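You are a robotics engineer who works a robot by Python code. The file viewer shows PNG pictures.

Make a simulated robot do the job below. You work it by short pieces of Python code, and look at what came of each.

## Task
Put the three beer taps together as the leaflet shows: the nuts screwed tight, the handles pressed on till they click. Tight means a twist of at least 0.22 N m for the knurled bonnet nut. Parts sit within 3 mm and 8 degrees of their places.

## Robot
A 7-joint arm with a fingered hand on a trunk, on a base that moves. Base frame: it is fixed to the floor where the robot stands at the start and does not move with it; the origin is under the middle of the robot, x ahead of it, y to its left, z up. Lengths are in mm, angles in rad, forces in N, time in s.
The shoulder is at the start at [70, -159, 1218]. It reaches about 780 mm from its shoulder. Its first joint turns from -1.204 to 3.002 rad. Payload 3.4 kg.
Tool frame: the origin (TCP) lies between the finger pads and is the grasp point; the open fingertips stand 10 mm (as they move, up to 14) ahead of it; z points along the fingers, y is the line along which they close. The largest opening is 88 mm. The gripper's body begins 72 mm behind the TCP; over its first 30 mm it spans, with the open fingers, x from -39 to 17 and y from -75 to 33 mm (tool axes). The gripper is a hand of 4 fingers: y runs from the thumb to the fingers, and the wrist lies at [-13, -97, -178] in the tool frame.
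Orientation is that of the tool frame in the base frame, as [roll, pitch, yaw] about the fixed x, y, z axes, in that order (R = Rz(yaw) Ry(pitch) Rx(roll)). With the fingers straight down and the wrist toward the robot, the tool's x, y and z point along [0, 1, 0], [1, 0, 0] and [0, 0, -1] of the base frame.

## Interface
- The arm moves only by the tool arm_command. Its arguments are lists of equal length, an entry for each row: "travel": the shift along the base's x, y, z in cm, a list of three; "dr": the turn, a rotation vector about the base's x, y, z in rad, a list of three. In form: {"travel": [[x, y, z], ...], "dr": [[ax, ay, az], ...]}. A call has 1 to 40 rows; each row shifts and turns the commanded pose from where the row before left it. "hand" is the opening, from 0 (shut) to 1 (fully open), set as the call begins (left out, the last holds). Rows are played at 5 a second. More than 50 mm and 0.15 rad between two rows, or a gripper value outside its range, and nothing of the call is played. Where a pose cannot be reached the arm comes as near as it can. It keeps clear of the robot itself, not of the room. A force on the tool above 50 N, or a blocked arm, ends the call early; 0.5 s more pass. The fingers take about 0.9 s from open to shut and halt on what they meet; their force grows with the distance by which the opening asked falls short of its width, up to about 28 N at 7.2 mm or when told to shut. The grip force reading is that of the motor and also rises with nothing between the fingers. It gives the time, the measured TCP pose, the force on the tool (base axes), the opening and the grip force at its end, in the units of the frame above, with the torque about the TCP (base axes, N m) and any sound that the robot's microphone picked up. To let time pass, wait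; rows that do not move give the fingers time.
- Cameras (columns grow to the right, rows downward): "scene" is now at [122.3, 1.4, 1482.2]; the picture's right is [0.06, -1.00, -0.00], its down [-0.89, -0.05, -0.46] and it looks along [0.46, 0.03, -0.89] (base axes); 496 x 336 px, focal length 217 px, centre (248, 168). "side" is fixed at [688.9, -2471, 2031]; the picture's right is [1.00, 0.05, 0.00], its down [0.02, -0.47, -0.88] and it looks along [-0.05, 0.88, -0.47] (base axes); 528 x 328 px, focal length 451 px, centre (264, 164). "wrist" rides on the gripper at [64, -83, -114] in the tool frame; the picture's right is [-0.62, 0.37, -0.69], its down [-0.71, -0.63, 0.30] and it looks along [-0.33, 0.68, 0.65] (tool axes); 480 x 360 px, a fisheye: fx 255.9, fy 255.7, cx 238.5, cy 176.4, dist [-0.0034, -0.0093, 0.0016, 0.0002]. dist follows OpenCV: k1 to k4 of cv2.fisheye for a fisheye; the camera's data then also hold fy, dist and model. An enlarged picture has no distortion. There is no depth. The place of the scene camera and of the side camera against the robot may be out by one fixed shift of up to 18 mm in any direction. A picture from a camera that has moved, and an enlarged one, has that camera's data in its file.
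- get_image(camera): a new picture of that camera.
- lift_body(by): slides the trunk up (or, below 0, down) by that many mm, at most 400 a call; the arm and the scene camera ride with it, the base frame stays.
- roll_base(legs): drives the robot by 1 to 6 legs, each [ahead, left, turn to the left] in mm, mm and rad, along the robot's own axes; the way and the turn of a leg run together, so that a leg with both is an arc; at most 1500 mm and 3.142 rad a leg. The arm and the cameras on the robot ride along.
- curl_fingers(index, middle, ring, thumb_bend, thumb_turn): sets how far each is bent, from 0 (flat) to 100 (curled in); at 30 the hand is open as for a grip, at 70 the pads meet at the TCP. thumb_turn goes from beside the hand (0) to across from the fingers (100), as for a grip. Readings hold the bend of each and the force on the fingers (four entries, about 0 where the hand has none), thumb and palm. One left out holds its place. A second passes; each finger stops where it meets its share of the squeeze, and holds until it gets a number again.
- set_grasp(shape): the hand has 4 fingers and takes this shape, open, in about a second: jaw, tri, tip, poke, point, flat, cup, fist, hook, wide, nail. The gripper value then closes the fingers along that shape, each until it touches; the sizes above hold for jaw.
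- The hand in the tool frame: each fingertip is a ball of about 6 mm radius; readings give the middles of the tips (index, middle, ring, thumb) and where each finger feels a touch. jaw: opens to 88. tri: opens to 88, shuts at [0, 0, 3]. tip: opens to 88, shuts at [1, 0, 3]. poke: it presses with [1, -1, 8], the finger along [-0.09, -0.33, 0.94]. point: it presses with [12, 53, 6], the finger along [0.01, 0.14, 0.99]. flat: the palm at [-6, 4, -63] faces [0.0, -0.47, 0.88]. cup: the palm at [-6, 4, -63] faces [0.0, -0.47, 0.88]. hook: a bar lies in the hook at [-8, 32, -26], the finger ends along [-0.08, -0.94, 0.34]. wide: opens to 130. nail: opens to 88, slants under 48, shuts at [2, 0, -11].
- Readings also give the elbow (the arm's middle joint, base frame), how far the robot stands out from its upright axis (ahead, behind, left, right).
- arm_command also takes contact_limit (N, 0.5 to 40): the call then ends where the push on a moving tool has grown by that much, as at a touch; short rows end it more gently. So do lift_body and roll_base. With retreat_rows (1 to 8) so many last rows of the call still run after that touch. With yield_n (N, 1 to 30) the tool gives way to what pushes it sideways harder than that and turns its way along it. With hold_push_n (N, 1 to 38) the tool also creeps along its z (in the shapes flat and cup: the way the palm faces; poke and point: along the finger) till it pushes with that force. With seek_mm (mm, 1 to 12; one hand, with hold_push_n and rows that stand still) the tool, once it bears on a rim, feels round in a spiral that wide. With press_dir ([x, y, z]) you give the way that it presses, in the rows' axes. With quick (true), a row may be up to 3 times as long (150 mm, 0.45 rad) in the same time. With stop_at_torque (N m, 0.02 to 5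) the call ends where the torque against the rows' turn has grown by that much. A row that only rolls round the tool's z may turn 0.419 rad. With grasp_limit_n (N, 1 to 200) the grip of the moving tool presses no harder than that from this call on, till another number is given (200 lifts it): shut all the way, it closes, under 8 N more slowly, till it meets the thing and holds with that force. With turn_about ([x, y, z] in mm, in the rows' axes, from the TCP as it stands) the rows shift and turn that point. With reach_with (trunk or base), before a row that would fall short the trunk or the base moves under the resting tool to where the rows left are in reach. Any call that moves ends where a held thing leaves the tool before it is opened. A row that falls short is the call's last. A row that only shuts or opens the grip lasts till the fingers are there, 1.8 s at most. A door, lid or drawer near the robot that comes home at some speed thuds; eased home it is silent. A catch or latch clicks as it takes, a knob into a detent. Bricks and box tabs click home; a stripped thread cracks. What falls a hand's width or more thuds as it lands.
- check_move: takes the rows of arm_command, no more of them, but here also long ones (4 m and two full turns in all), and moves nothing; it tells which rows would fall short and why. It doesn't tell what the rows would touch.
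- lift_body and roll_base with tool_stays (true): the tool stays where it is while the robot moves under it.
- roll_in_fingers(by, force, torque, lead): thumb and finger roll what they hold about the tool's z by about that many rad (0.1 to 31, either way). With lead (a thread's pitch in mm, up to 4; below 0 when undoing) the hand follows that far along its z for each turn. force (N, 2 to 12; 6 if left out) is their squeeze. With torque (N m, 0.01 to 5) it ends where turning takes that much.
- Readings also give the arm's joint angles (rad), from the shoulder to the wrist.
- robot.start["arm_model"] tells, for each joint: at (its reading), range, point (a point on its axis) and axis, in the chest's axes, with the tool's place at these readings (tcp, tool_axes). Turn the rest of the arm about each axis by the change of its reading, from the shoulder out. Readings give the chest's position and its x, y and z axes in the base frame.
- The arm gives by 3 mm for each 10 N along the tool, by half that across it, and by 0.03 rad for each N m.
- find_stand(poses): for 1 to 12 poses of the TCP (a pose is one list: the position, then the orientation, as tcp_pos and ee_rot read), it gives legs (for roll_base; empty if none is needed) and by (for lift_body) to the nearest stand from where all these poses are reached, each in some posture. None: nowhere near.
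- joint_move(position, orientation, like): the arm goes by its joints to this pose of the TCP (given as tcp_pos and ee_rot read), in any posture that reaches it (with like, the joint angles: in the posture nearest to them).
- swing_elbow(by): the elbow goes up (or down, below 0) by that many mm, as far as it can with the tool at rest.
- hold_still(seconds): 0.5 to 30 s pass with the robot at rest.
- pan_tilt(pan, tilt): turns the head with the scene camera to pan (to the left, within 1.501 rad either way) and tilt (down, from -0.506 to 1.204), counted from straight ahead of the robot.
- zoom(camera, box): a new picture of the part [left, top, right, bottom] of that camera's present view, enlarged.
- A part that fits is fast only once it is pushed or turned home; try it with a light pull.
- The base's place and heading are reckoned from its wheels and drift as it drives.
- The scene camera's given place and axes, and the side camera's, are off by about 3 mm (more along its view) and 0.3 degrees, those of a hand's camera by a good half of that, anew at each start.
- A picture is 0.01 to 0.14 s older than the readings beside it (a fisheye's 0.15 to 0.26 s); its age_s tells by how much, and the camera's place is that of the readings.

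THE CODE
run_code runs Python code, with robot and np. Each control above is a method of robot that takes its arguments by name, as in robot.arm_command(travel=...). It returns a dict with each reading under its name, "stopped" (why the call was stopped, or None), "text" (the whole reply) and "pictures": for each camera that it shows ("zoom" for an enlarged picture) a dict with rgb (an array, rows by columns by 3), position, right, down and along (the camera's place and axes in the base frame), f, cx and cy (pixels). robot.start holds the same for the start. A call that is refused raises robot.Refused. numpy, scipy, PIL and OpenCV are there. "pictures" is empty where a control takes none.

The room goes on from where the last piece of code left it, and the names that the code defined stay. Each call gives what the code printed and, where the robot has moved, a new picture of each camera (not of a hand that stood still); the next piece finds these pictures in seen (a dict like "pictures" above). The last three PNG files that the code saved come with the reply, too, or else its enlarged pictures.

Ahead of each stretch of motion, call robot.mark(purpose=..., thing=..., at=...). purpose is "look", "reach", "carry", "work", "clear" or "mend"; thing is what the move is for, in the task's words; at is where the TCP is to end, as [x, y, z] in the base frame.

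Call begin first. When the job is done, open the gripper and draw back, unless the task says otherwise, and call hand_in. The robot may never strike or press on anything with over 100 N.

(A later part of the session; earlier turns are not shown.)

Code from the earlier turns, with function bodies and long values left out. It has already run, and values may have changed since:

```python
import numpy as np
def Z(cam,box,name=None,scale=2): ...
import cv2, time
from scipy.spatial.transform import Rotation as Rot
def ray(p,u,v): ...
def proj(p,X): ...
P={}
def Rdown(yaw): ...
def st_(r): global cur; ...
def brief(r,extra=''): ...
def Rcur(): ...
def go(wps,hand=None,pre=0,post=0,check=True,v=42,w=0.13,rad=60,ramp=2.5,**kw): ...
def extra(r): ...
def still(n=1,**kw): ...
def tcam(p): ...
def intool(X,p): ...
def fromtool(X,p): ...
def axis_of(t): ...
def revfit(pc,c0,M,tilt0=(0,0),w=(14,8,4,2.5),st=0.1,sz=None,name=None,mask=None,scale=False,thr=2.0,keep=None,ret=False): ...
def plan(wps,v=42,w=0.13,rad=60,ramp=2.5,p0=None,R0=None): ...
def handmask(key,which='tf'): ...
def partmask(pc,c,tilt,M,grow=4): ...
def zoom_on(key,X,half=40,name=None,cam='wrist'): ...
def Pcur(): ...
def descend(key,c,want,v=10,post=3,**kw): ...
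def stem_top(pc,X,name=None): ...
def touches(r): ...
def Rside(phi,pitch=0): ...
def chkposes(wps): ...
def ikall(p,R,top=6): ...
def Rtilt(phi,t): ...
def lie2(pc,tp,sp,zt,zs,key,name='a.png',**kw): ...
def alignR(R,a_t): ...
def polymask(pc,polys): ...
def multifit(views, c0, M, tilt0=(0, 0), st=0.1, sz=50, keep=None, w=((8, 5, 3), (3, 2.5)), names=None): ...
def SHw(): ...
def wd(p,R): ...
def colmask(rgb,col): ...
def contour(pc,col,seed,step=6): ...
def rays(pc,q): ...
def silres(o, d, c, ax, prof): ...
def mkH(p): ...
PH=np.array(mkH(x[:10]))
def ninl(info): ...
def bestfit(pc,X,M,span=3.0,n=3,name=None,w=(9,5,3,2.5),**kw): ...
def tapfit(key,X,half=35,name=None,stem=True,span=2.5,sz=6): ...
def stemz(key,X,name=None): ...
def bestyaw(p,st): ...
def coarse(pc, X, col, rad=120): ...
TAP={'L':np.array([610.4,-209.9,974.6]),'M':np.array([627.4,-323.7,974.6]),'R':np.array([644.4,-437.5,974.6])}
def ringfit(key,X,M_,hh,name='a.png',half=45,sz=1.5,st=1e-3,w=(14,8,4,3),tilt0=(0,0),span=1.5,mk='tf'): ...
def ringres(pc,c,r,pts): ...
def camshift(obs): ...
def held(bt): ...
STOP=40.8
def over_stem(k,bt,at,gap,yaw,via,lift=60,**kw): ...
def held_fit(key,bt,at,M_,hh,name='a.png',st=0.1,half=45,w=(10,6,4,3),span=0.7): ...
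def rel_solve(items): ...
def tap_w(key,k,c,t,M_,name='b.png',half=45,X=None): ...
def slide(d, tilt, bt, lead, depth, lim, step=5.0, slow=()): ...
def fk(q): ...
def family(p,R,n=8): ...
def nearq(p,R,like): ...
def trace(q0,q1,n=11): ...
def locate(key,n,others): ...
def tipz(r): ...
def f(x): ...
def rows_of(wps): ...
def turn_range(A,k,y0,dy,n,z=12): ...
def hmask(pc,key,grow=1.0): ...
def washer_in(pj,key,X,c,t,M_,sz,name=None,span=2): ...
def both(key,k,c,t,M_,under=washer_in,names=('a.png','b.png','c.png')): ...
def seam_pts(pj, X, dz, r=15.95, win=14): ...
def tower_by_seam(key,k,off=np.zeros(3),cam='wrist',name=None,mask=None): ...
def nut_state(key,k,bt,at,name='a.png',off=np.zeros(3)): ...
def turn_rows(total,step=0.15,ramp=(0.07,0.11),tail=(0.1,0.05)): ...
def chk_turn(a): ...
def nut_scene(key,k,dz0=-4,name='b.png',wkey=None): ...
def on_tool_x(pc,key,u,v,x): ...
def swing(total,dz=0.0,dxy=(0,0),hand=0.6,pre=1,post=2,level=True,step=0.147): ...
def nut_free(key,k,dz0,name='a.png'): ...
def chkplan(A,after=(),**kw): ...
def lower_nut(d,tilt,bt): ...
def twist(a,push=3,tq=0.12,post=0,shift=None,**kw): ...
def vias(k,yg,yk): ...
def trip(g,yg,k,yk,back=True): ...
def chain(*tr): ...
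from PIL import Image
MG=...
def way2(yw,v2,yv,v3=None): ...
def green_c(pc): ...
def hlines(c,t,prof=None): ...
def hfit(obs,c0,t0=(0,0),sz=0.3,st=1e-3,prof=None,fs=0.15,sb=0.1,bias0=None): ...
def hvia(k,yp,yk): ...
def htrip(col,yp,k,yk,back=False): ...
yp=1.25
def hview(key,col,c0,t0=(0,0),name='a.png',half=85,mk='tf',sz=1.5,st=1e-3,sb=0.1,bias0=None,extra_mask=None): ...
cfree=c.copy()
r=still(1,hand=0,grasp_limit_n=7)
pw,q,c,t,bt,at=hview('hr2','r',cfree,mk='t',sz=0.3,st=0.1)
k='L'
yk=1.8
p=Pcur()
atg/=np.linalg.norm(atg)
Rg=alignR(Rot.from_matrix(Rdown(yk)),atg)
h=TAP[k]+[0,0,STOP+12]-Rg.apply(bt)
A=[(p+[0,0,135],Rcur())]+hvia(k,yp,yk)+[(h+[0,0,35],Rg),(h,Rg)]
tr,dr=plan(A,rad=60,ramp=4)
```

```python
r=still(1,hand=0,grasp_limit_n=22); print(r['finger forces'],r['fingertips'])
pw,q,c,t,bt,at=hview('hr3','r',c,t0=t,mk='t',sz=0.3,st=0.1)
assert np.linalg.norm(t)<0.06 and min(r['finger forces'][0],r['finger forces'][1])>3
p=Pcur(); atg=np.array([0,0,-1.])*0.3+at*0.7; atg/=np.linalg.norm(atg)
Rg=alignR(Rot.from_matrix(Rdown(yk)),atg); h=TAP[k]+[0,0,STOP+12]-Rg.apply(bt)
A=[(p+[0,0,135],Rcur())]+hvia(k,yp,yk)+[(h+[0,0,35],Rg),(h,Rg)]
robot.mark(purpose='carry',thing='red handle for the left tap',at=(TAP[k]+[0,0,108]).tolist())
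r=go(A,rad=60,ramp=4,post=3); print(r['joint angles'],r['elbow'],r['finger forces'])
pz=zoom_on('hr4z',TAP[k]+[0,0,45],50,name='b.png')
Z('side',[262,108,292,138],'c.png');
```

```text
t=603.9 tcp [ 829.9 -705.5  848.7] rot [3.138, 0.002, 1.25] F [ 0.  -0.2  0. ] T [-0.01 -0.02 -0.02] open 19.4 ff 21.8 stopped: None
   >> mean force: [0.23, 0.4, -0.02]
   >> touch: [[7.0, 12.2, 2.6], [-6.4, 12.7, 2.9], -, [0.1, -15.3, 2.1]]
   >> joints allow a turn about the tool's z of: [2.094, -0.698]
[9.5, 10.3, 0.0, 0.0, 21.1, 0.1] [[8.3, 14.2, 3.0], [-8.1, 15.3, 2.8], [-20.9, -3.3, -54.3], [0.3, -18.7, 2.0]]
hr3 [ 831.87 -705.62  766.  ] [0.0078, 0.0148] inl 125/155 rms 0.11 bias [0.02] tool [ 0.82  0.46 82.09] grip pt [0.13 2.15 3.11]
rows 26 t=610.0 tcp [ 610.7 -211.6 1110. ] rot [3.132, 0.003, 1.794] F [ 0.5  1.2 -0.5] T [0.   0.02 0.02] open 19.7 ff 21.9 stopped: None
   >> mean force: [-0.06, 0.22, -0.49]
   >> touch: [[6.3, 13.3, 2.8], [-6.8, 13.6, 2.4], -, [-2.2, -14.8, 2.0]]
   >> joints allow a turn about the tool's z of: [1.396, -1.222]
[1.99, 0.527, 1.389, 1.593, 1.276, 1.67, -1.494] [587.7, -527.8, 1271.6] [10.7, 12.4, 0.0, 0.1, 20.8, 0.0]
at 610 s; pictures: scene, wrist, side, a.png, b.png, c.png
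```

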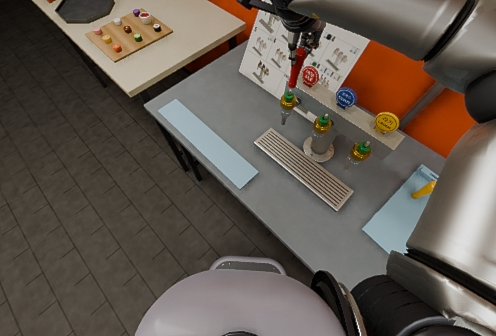

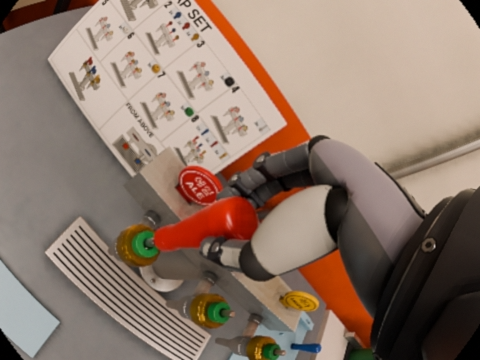

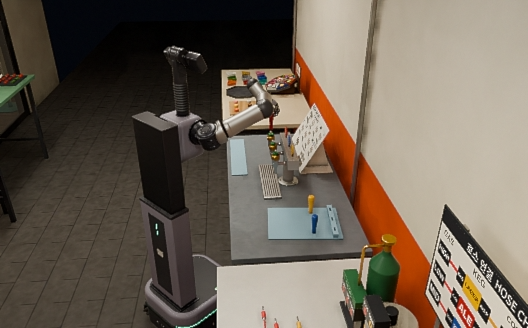

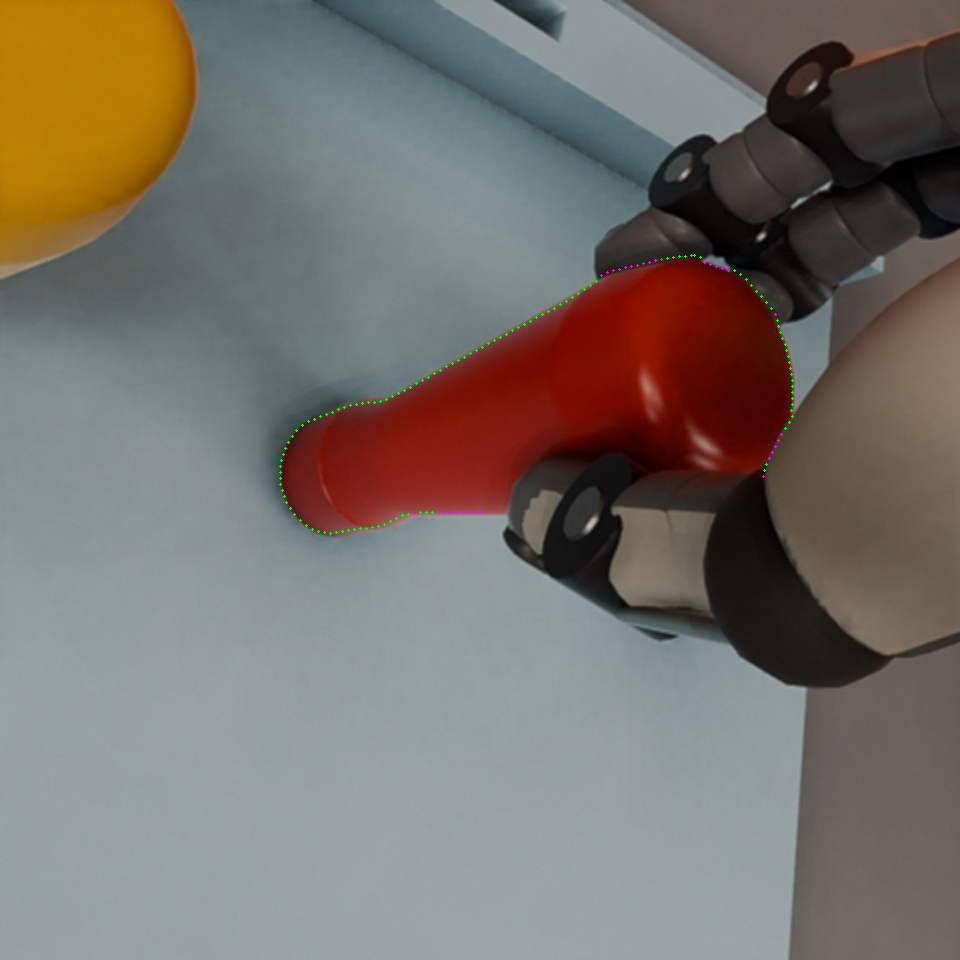

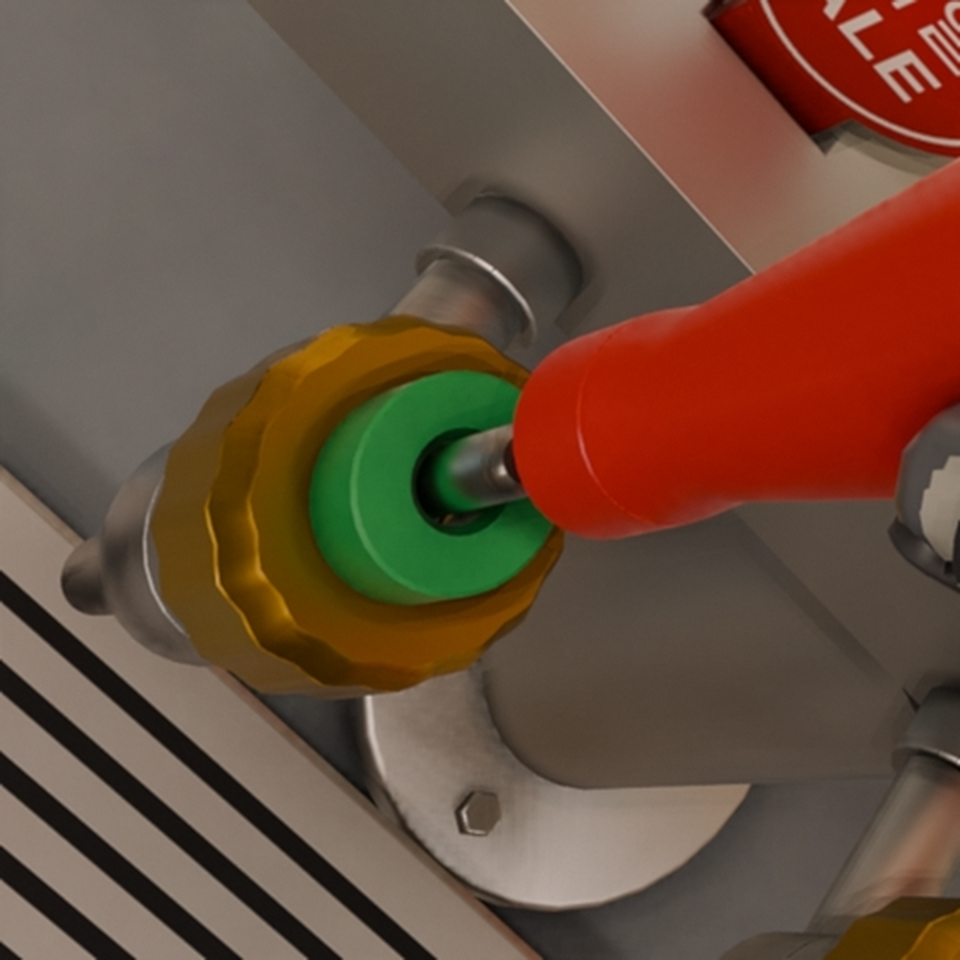

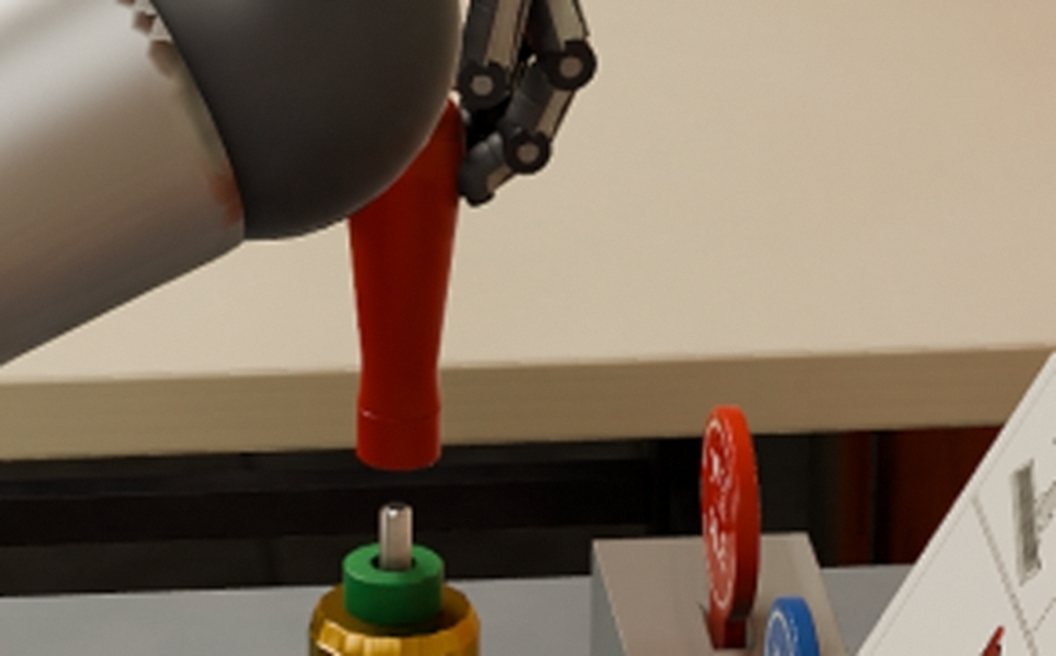

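```python
def colpts(pc,col,seed,thr=0.0,step=6):
    v=cv2.resize(colmask(pc['rgb'],col)-thr,None,fx=4,fy=4,interpolation=cv2.INTER_LINEAR); m=(v>0).astype(np.uint8)
    n,lab=cv2.connectedComponents(m); u,w_=(proj(pc,seed)*4).astype(int)
    if lab[w_,u]==0:
        ys,xs=np.nonzero(m); i=((xs-u)**2+(ys-w_)**2).argmin(); u,w_=xs[i],ys[i]
    m=(lab==lab[w_,u]).astype(np.uint8)
    cs,_=cv2.findContours(m,cv2.RETR_EXTERNAL,cv2.CHAIN_APPROX_NONE); c=max(cs,key=len)[:,0,:][::step*2].astype(float)
    q=(c+0.5)/4-0.5; H,Wd=pc['rgb'].shape[:2]; return q[(q.min(1)>2)&(q[:,0]<Wd-3)&(q[:,1]<H-3)]
MH={'hulls':[[(9.4,0.),(10.,0.6),(10.,12.95)],[(10.,12.95),(8.87,21.79)],[(8.87,21.79),(14.97,79.76)]],'rings':[]}
```

```text
at 610 s; pictures: none, as the robot has not moved
```

```python
MH={'hulls':[[(9.4,0.),(10.,0.6),(10.,12.95)],[(8.87,21.79),(14.97,79.76)]],'rings':[]}
def near_green(pc,X):
    m=(colmask(pc['rgb'],'g')>0.02).astype(np.uint8); n,lab,stt,cen=cv2.connectedComponentsWithStats(m); uv=proj(pc,X)
    ok=[i for i in range(1,n) if stt[i,4]>150]; i=min(ok,key=lambda i:np.linalg.norm(cen[i]-uv)); x,y,w,h=stt[i,:4]; return np.array([x+w/2-.5,y+h/2-.5])
def slideto(pc,X,uv):
    o,d=ray(pc,*uv); return o+d*((X-o)@d)
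def handle_vs_tap(key,k,cb,tb,cams=('wrist','scene','side'),zmax=dict(wrist=55,scene=62,side=50),gap_stem=True):
    # cb, tb: expected foot and tilt of the handle; returns stem - foot and the handle's tilt
    U=[];OFF=[];TL=[];ims=[];DZ={}
    for cam in cams:
        T=TAP[k]; half={'wrist':55,'scene':26,'side':14}[cam]
        pc=zoom_on(key+cam,T+[0,0,55 if cam!='wrist' else 50],half,cam=cam)
        o=np.array(pc['position']); v=T+[0,0,45]-o; u=np.array([-v[1],v[0],0]); u/=np.linalg.norm(u)
        sh=np.zeros(3) if cam=='wrist' else slideto(pc,T+[0,0,19.5],near_green(pc,T+[0,0,19.5]))-(T+[0,0,19.5])
        mh=(hmask(pc,key+cam)|handmask(key+cam,'t')) if cam=='wrist' else None
        ch,th,ih=bestfit(pc,cb+sh,MH,span=1.5,tilt0=tuple(tb),st=0.03,sz=0.2,mask=mh,keep=lambda L:(L[:,2]<12.5)|((L[:,2]>24)&(L[:,2]<zmax[cam])),name='t1.png',w=(9,5,3,2.5))
        mk=partmask(pc,ch,th,MH,grow=3)|partmask(pc,T+sh,(0,0),dict(hulls=[[(4.2,26.),(4.2,41.)]]),grow=2)
        cg,tg,ig=bestfit(pc,T+sh+[0,0,13.2],MG,span=1.5,st=1e-3,sz=0.2,mask=mk,name='t2.png')
        cs_=None
        if gap_stem:
            cs_,_,is_=revfit(pc,cg+[0,0,STOP-13.2],dict(hulls=[[(4,-12.),(4,-1.2),(2.8,0.)]],rings=[]),st=0.003,sz=0.1,keep=lambda L:L[:,2]>-11.9,mask=partmask(pc,ch,th,MH,grow=3),name='t3.png',w=(7,4,2.5))
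        a=axis_of(th); vh=np.array([v[0],v[1],0]); vh/=np.linalg.norm(vh)
        print(cam,'u',u[:2].round(2),'collar-foot %.2f'%((cg-ch)@u),('stem-foot %.2f %s'%((cs_-ch)@u,is_[:10]) if gap_stem else ''),'lean %.4f'%(a@u),'| along %.2f dz %.1f'%((cg-ch)@vh,cg[2]-ch[2]),ih[:20],ig[:20])
        U.append(u[:2]); OFF.append(((cg if cs_ is None else (cg+2*cs_)/3)-ch)@u); TL.append(a@u); DZ[cam]=(vh,(cg-ch),v)
        i1=np.array(Image.open('t1.png')).astype(int); i2=np.array(Image.open('t2.png')).astype(int); g=lambda i:((i==[0,255,0]).all(2)|(i==[255,0,0]).all(2))
        i1[g(i2)]=i2[g(i2)]
        if gap_stem: i3=np.array(Image.open('t3.png')).astype(int); i1[g(i3)]=i3[g(i3)]
        Image.fromarray(i1.astype(np.uint8)).save({'wrist':'a.png','scene':'b.png','side':'c.png'}[cam])
    U=np.array(U); d,res=np.linalg.lstsq(U,OFF,rcond=None)[:2]; ln=np.linalg.lstsq(U,TL,rcond=None)[0]
    # height: slide along each ray to the found horizontal offset
    zs=[dd[2]+(d@vh[:2]-dd@vh)*v[2]/np.hypot(v[0],v[1]) for vh,dd,v in DZ.values()]
    print('offset',d,'res',(U@d-OFF).round(2),'lean',ln.round(4).tolist(),'res',(U@ln-TL).round(4).tolist(),'collar base - foot z',np.round(zs,1))
    return np.r_[d,np.median(zs)],np.array([-ln[1],ln[0]])
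pw=robot.get_image(camera='wrist')['pictures']['wrist']; t_,R_=tcam(pw); a=R_@at; cb=fromtool(bt,pw); print(cb,a, axis_of(np.array([0.01,0.02])))
d,tl=handle_vs_tap('hr4','L',cb,(-a[1],a[0]))
```

```text
[ 610.96 -211.13 1028.37] [ 0.01 -0.    1.  ] [ 0.02 -0.01  1.  ]
wrist u [0.42 0.91] collar-foot -0.86 stem-foot -0.10 inl 20/106 lean 0.0077 | along -1.62 dz -40.5 inl 66/296 rms 0.32  inl 122/201 rms 0.25
scene u [-0.63  0.77] collar-foot 1.67 stem-foot 1.66 inl 47/108 lean 0.0002 | along -1.92 dz -40.6 inl 104/275 rms 0.20 inl 145/204 rms 0.34
side u [-1.   -0.04] collar-foot 0.57 stem-foot 0.01 inl 60/108 lean -0.0165 | along -0.49 dz -40.6 inl 68/264 rms 0.25  inl 106/206 rms 0.33
offset [-0.86  0.63] res [ 0.57 -0.63  0.64] lean [0.0128, 0.0061] res [0.0032, -0.0036, 0.0036] collar base - foot z [-41.6 -42.1 -41.1]
at 610 s; pictures: t2.png, t3.png, c.png
```

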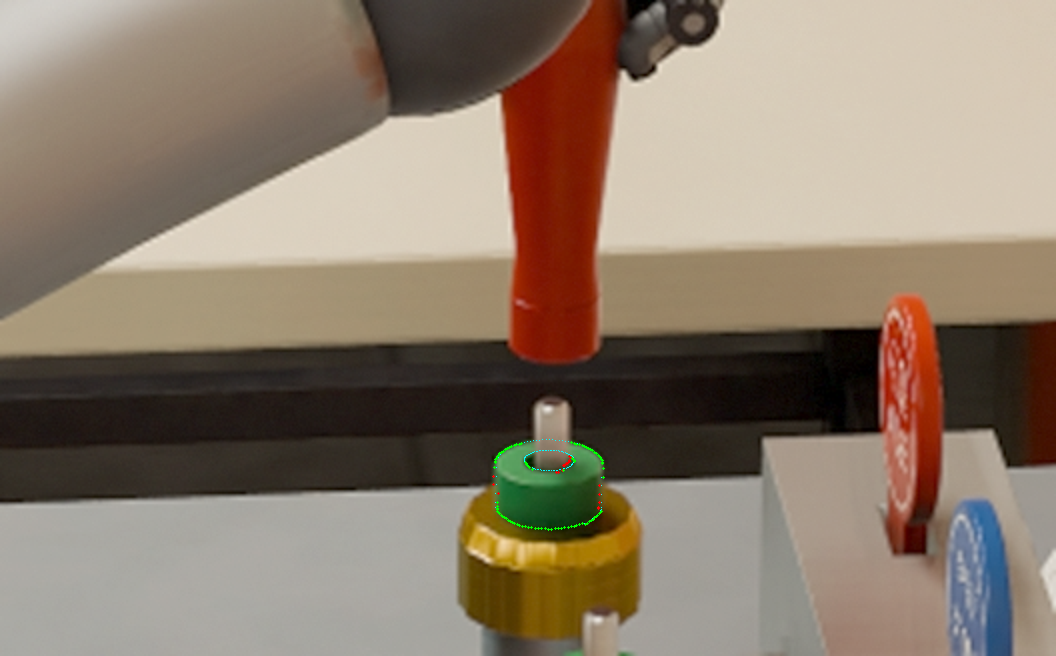

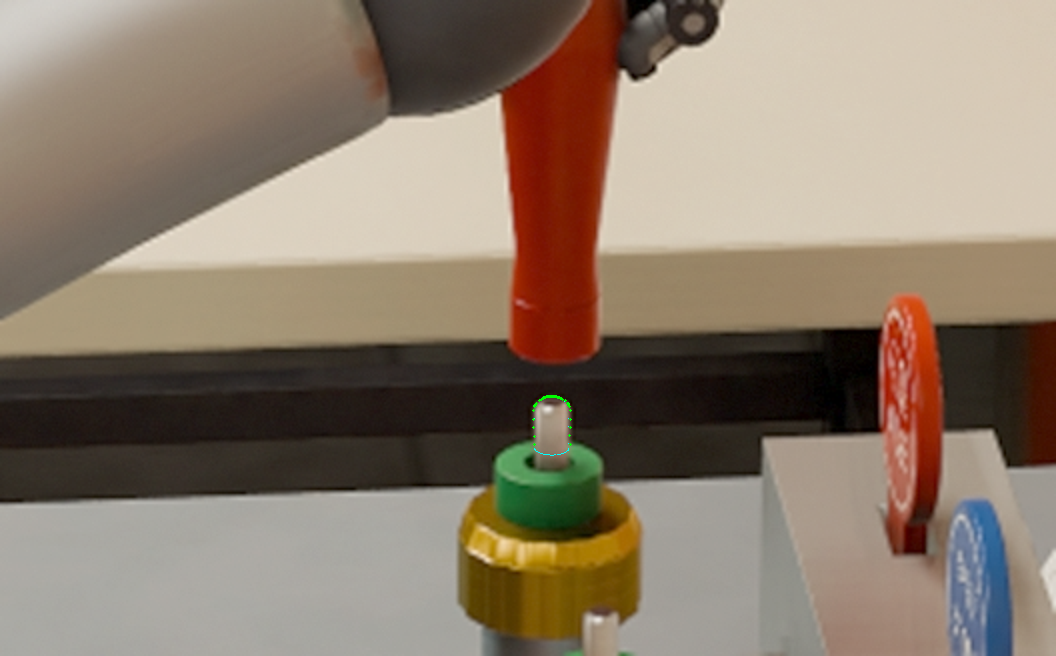

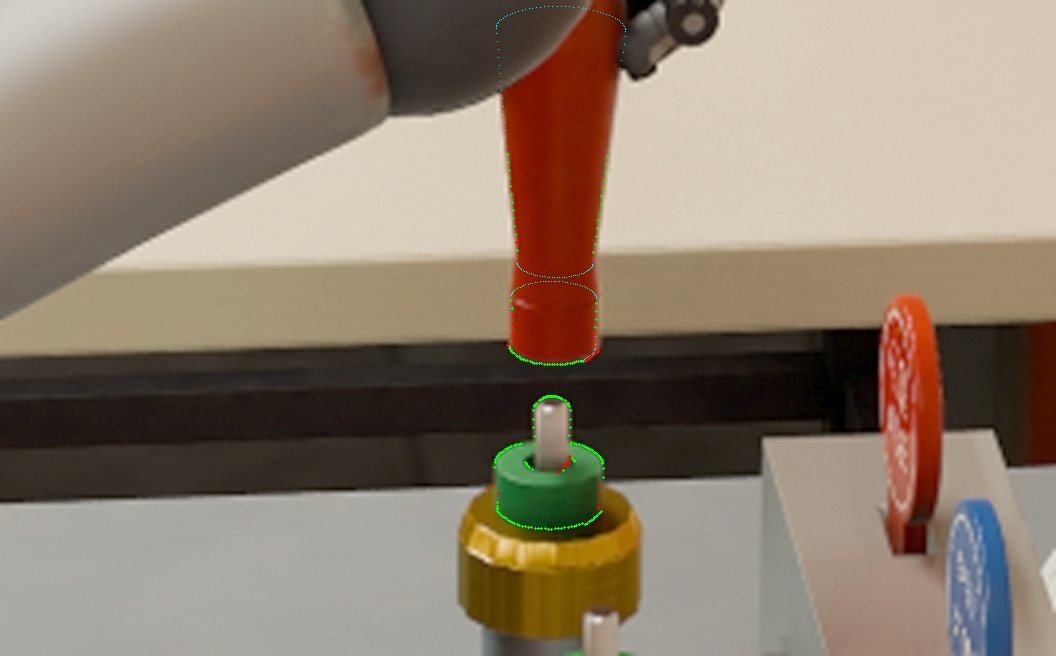

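```python
def slide2(d,tilt,bt,lead,depth,lim,step=3.0):
    rv=np.array([-tilt[0],-tilt[1],0.]); dd=np.array([d[0],d[1],-lead])-np.cross(rv,Rcur().apply(bt))*[1,1,0]
    n=int(np.ceil(depth/step)); tr=[(dd*[.6,.6,.4]/10).tolist(),(dd*[.4,.4,.35]/10).tolist(),(dd*[0,0,.25]/10).tolist()]+[[0,0,-depth/n/10]]*n
    dr=[(rv*.6).tolist(),(rv*.4).tolist()]+[[0,0,0]]*(n+1)
    z0=cur['tcp_pos'][2]; r=st_(robot.arm_command(travel=tr,dr=dr,contact_limit=lim)); brief(r); extra(r); print('went down',round(z0-r['tcp_pos'][2],1),'of',round(lead+depth,1),r['finger forces'],r.get('heard')); return r
Z0=cur['tcp_pos'][2]; GAP=-d[2]-12.2; print('to collar top',GAP)
r=slide2(d,tl,bt,11,GAP-11+1.5,4)
print(r['text'][-400:])
def foot_views(k):
    zoom_on('fw',TAP[k]+[0,0,35],40,name='a.png'); zoom_on('fs',TAP[k]+[0,0,45],20,name='b.png',cam='scene'); zoom_on('fd',TAP[k]+[0,0,50],12,name='c.png',cam='side')
foot_views('L')
```

```text
to collar top 29.351841078422073
 t=612.5 tcp [ 608.7 -211.5 1081.7] rot [3.114, 0.002, 1.797] F [-0.3 -0.8  2.4] T [0.   0.03 0.02] open 19.8 ff 22.3 stopped: None
   >> touch: [[4.9, 13.4, 3.9], [-6.9, 12.8, 3.6], -, [-1.2, -16.1, 1.9]]
   >> joints allow a turn about the tool's z of: [1.396, -1.222]
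went down 28.3 of 30.9 [10.9, 12.2, 0.0, 0.0, 20.7, 0.0] None
.23, 1.632, -1.436]
elbow: [590.2, -526.8, 1257.2]
joints allow a turn about the tool's z of: [1.396, -1.222]
trunk travel left (down, up): [-792.0, 48.0]
robot x, y, heading: [184.2, -585.5, 0.88]
stands out: [602.0, 231.0, 264.0, 346.0]
chest position: [182.8, -589.7, 1167.3]
chest axes: [[0.6391, 0.7691, -0.0003], [-0.7691, 0.6391, 0.0008], [0.0008, -0.0003, 1.0]]
head pan, tilt: [0.056, 1.091]
at 613 s; pictures: scene, wrist, side, a.png, b.png, c.png
```

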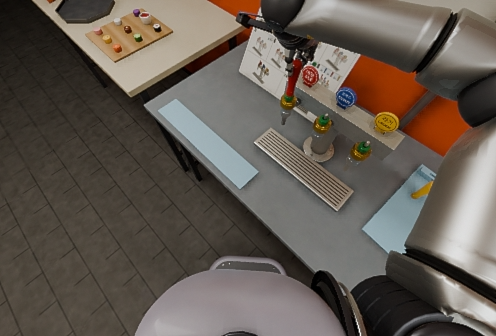

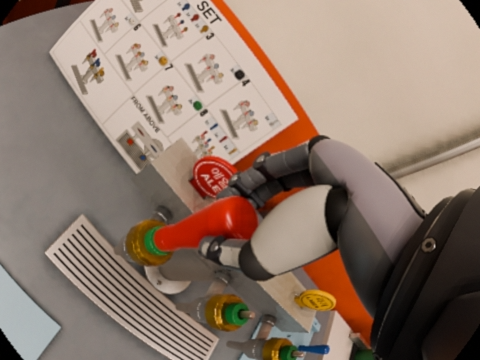

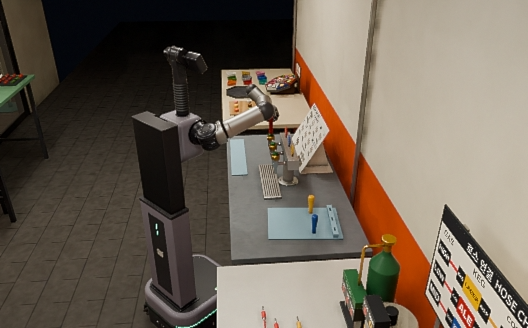

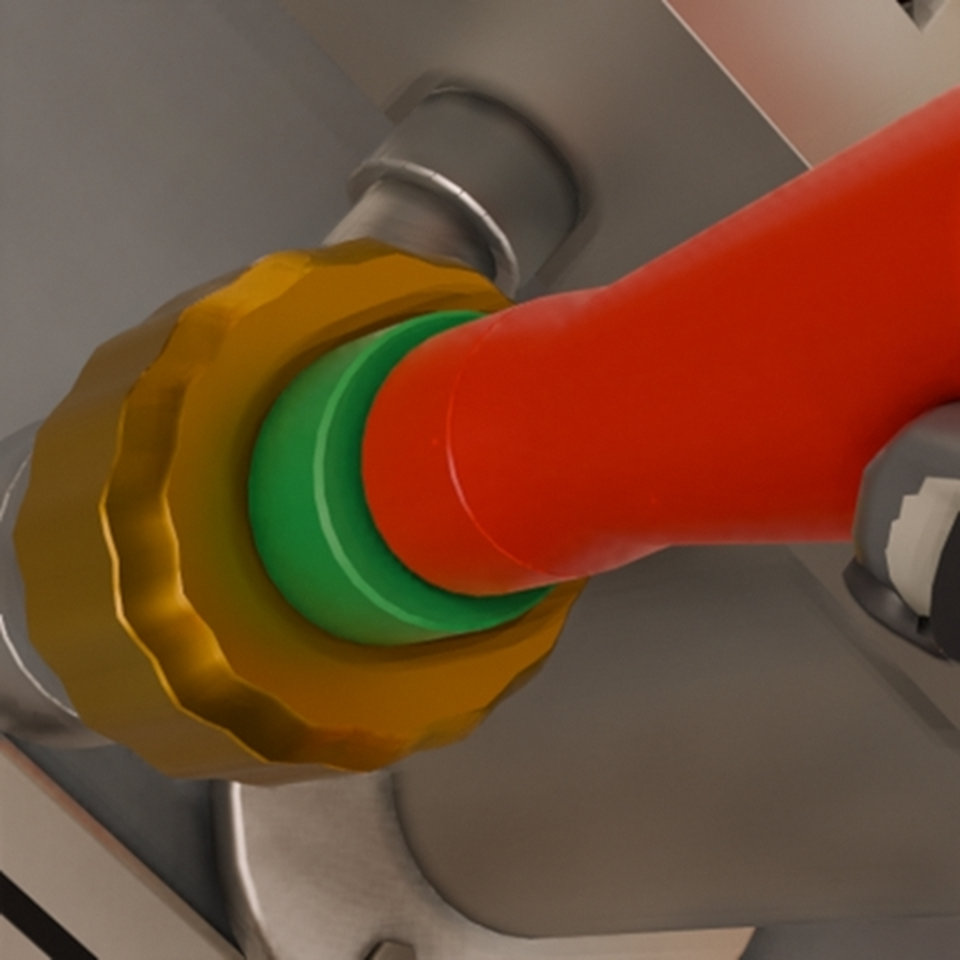

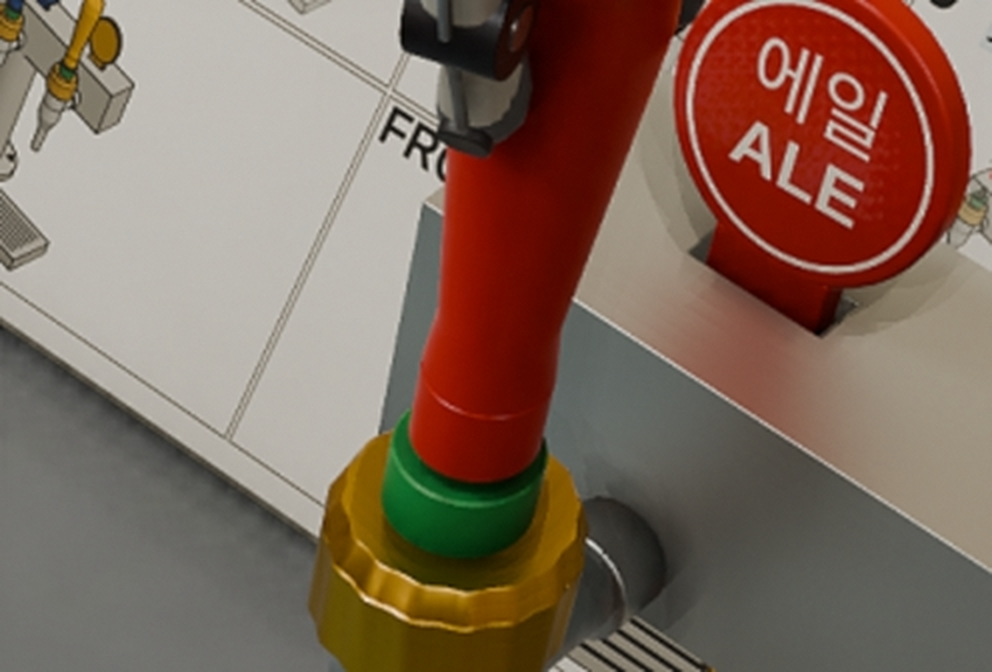

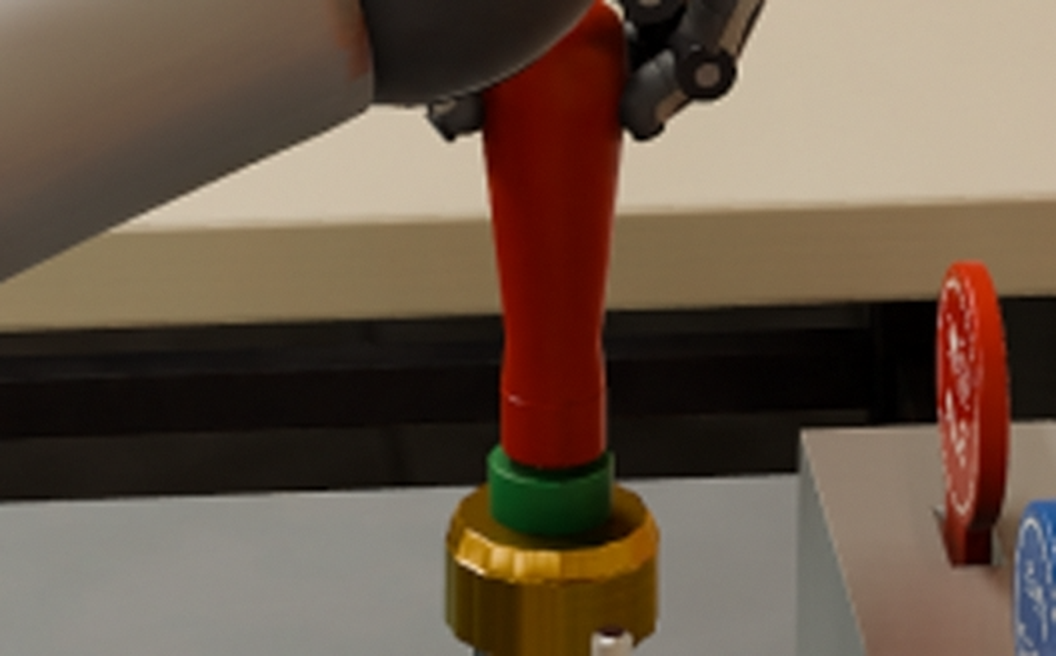

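```python
robot.mark(purpose='work',thing='red handle',at=(Pcur()-[0,0,2]).tolist())
r=still(4,hold_push_n=16,press_dir=[0,0,-1]); print(r['finger forces']); print(r['text'])
foot_views('L')
```

```text
t=613.6 tcp [ 608.  -210.6 1079.1] rot [3.109, -0.003, 1.798] F [ 0.1  0.  13.5] T [0.02 0.   0.02] open 20.4 ff 22.1 stopped: None
   >> mean force: [0.13, 0.34, 9.46]
   >> touch: [[4.5, 12.3, 3.0], [-7.4, 13.1, 2.2], -, [-1.1, -15.7, 2.2]]
   >> joints allow a turn about the tool's z of: [1.396, -1.222]
   >> heard: snap
[11.6, 13.0, 0.0, 0.1, 21.5, 0.0]
time_s: 613.6
tcp_pos: [608.0, -210.6, 1079.1]
ee_rot: [3.109, -0.003, 1.798]
contact_force: [0.1, 0.0, 13.5]
mean force: [0.13, 0.34, 9.46]
wrist_torque: [0.02, 0.0, 0.02]
opening: 20.4
finger_force: 22.1
shape: tri
bend: [62.0, 62.0, 100.0, 60.0, 100.0]
finger forces: [11.6, 13.0, 0.0, 0.1, 21.5, 0.0]
fingertips: [[6.8, 14.6, 3.3], [-8.1, 15.4, 1.9], [-20.9, -4.2, -55.0], [-0.7, -19.1, 1.4]]
touch: [[4.5, 12.3, 3.0], [-7.4, 13.1, 2.2], -, [-1.1, -15.7, 2.2]]
joint angles: [1.95, 0.532, 1.347, 1.644, 1.223, 1.627, -1.426]
elbow: [594.6, -528.7, 1257.6]
joints allow a turn about the tool's z of: [1.396, -1.222]
trunk travel left (down, up): [-792.0, 48.0]
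robot x, y, heading: [184.2, -585.5, 0.88]
stands out: [601.0, 231.0, 264.0, 346.0]
chest position: [181.8, -590.0, 1169.6]
chest axes: [[0.6392, 0.7691, 0.001], [-0.7691, 0.6392, 0.0007], [-0.0002, -0.0012, 1.0]]
head pan, tilt: [0.056, 1.091]
heard: snap
at 614 s; pictures: scene, wrist, side, a.png, b.png, c.png
```

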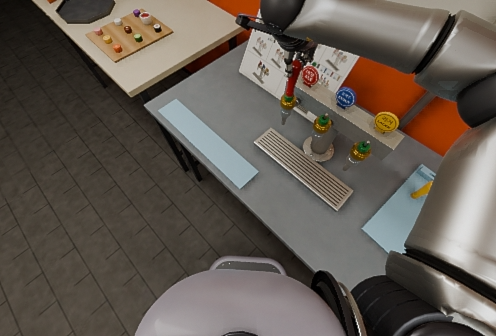

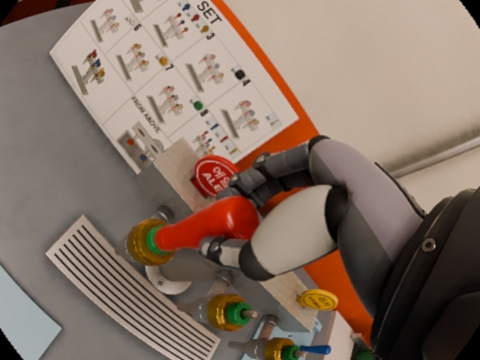

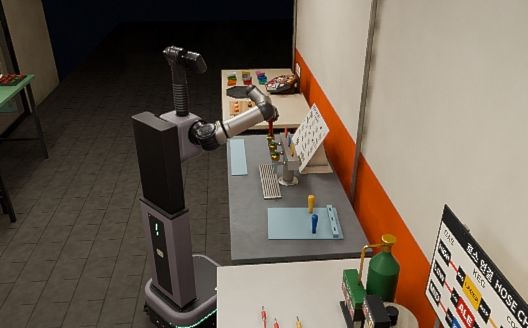

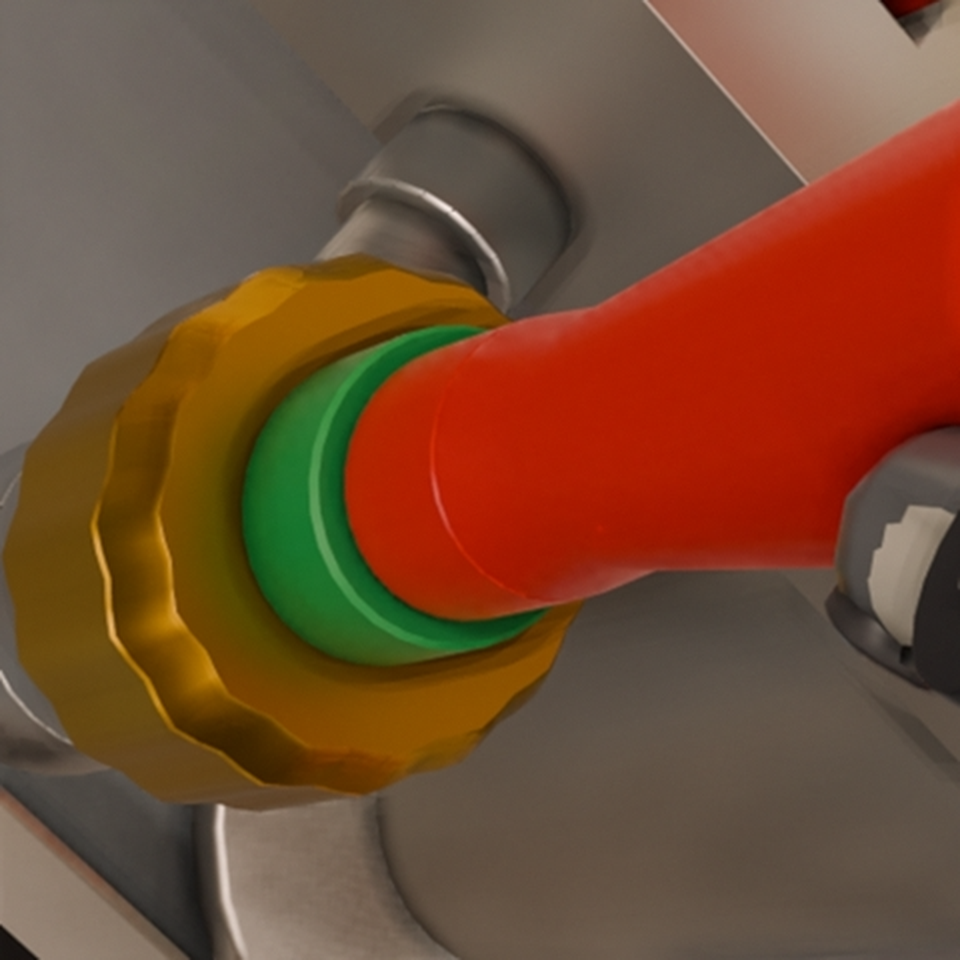

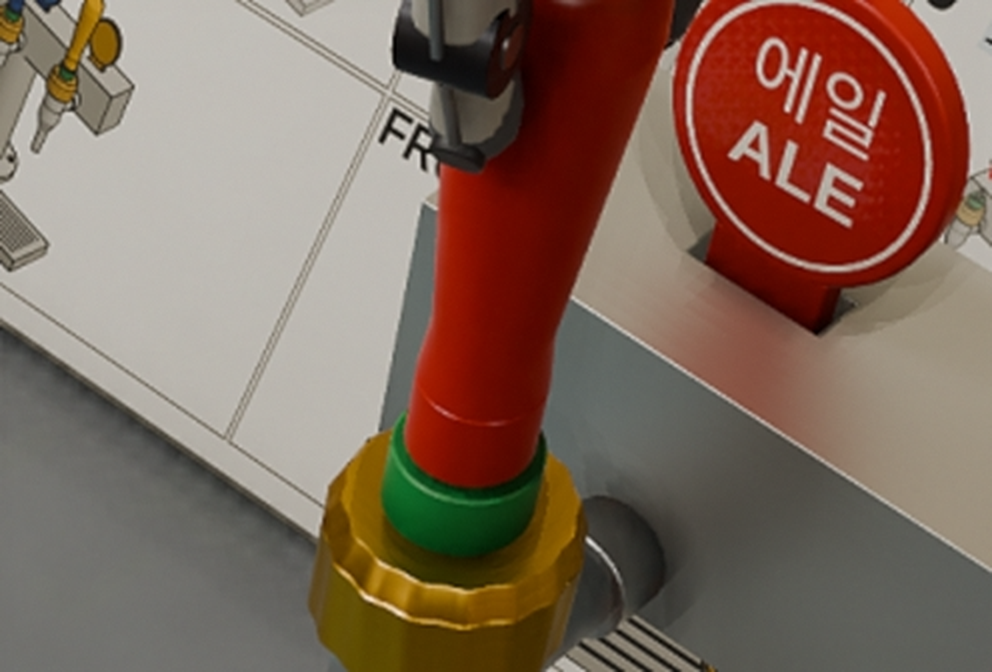

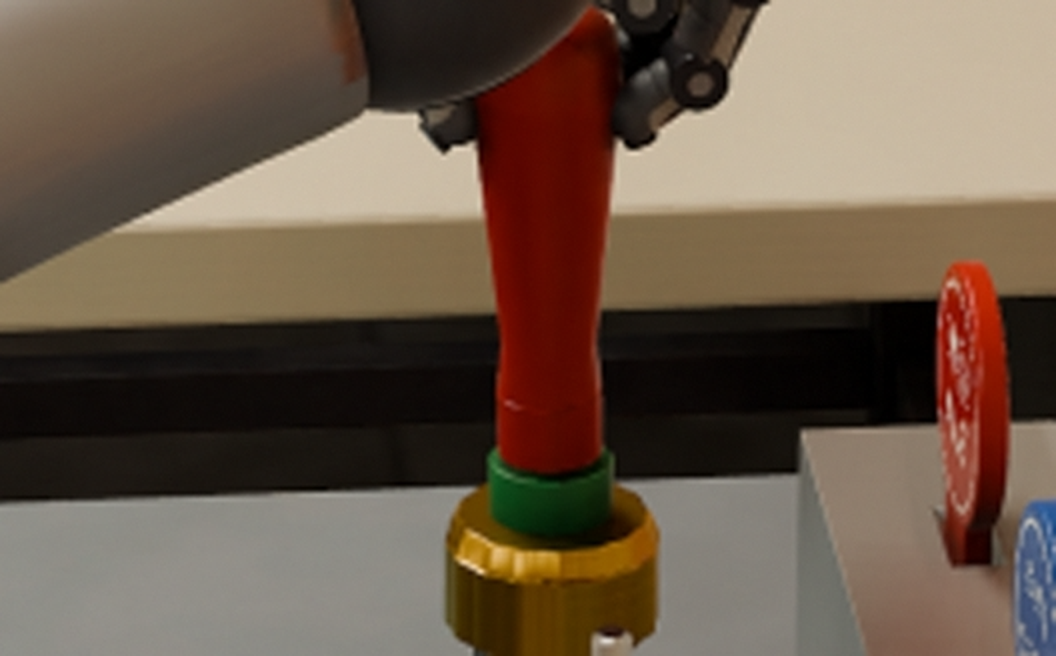

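```python
def pull(dz,n=3,post=2):
    z0=cur['tcp_pos'][2]; r=st_(robot.arm_command(travel=[[0,0,dz/n/10]]*n+[[0,0,0]]*post,dr=[[0,0,0]]*(n+post))); brief(r); extra(r); print('rose',round(r['tcp_pos'][2]-z0,1),r['finger forces']); return r
r=pull(5.7)
foot_views('L')
```

```text
t=614.7 tcp [ 607.9 -211.1 1080.2] rot [3.114, 0.002, 1.797] F [ 0.3 -0.4  4.9] T [-0.02  0.01 -0.01] open 20.4 ff 21.7 stopped: None
   >> mean force: [-0.22, -0.05, 6.0]
   >> touch: [[5.3, 11.9, 3.1], [-6.2, 13.6, 1.8], -, [-0.7, -16.9, 2.3]]
   >> joints allow a turn about the tool's z of: [1.396, -1.222]
rose 1.1 [11.7, 12.9, 0.0, 0.0, 22.0, 0.1]
at 615 s; pictures: scene, wrist, side, a.png, b.png, c.png
```

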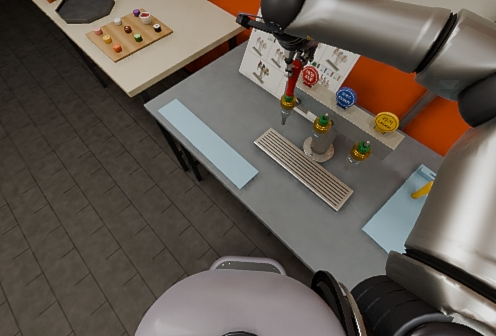

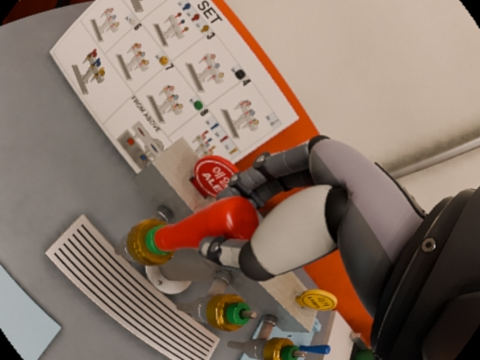

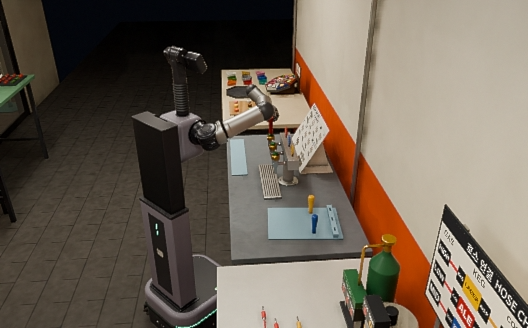

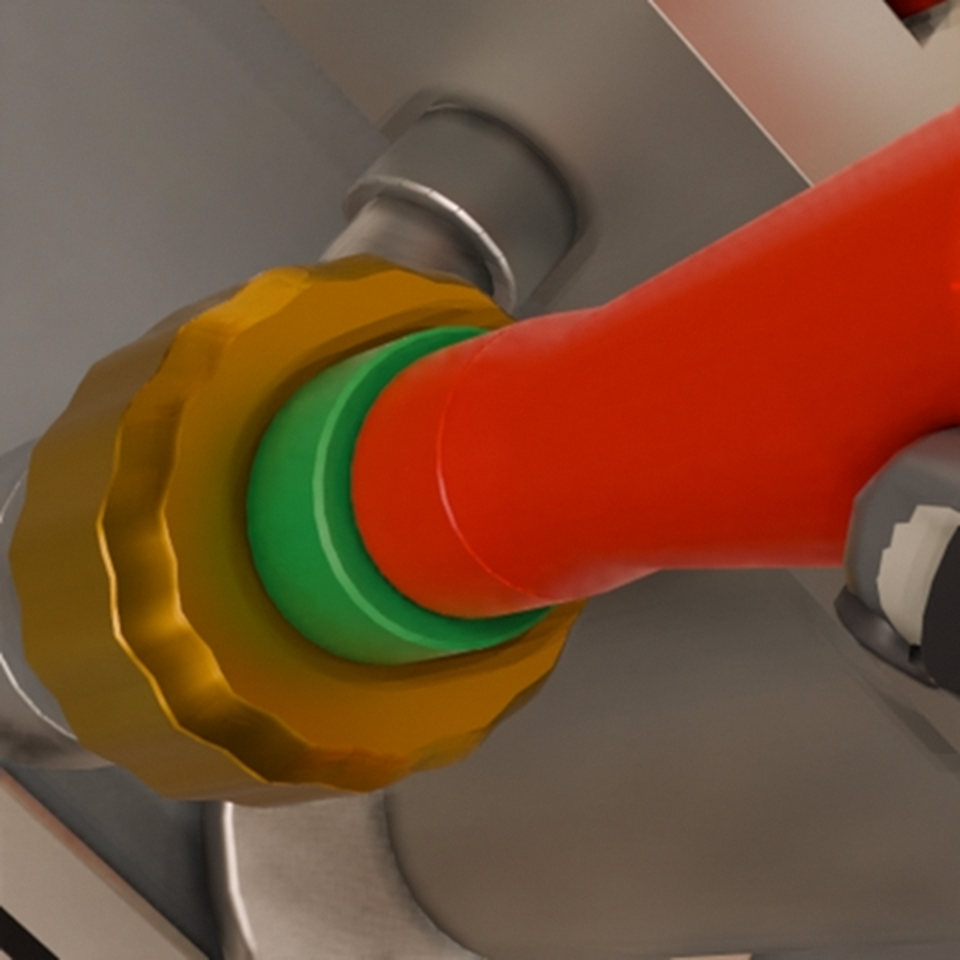

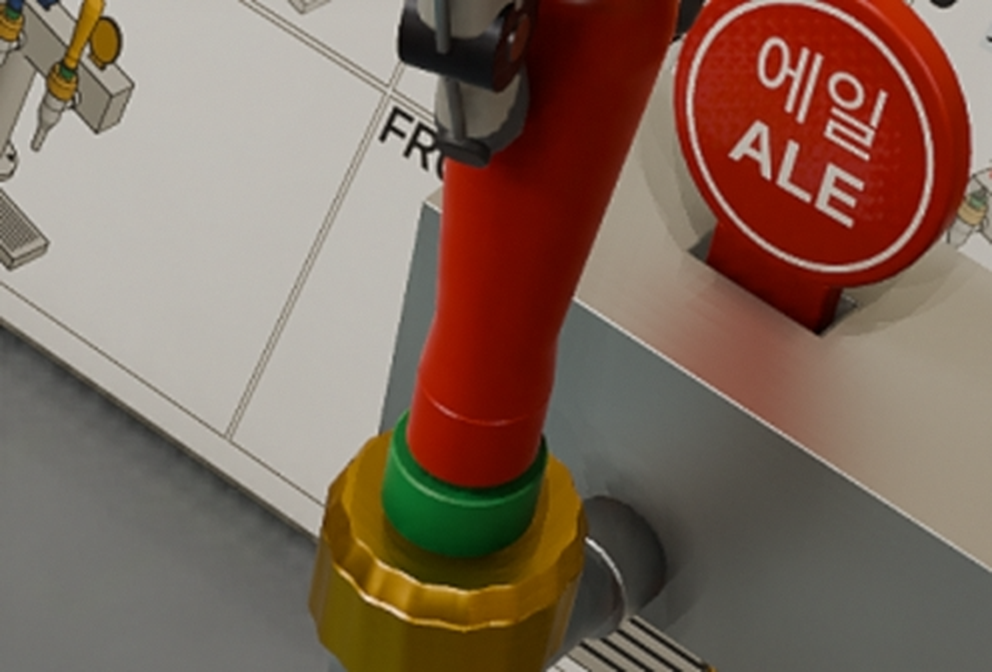

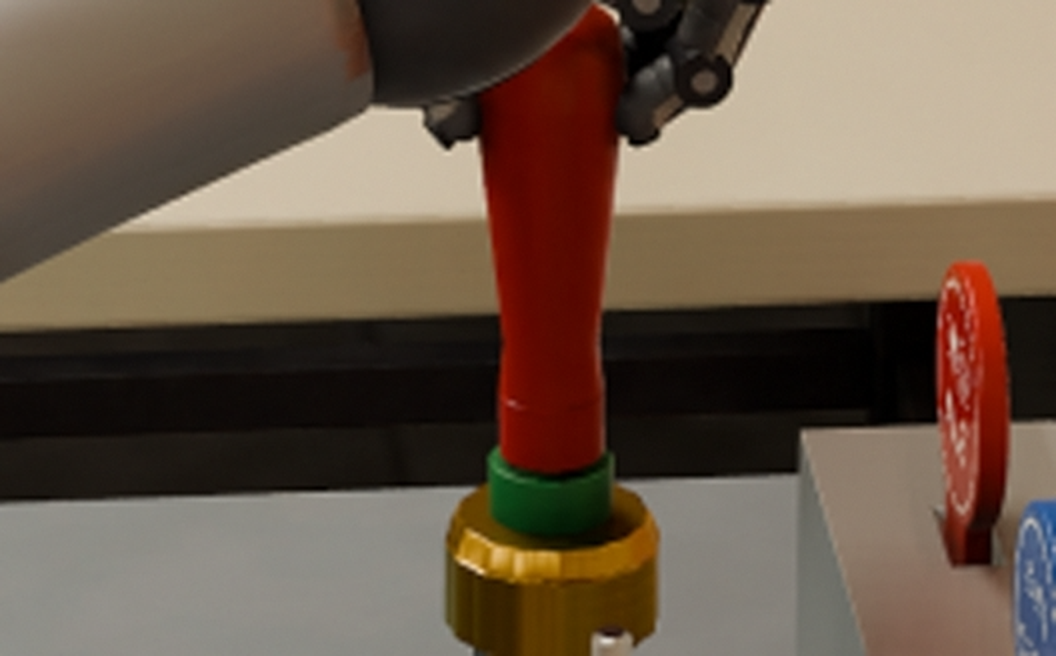

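```python
r=pull(5.5)
foot_views('L')
```

```text
t=615.8 tcp [ 610.8 -211.8 1081.5] rot [3.116, 0.003, 1.797] F [-0.7 -0.8 -1.1] T [-0.01 -0.01 -0.02] open 20.3 ff 21.8 stopped: None
   >> mean force: [-0.26, -0.49, -0.76]
   >> touch: [[5.0, 11.7, 3.8], [-6.9, 12.3, 2.3], -, [-1.3, -15.7, 1.8]]
   >> joints allow a turn about the tool's z of: [1.396, -1.222]
rose 1.3 [11.6, 12.3, 0.1, 0.0, 21.4, 0.0]
at 616 s; pictures: scene, wrist, side, a.png, b.png, c.png
```

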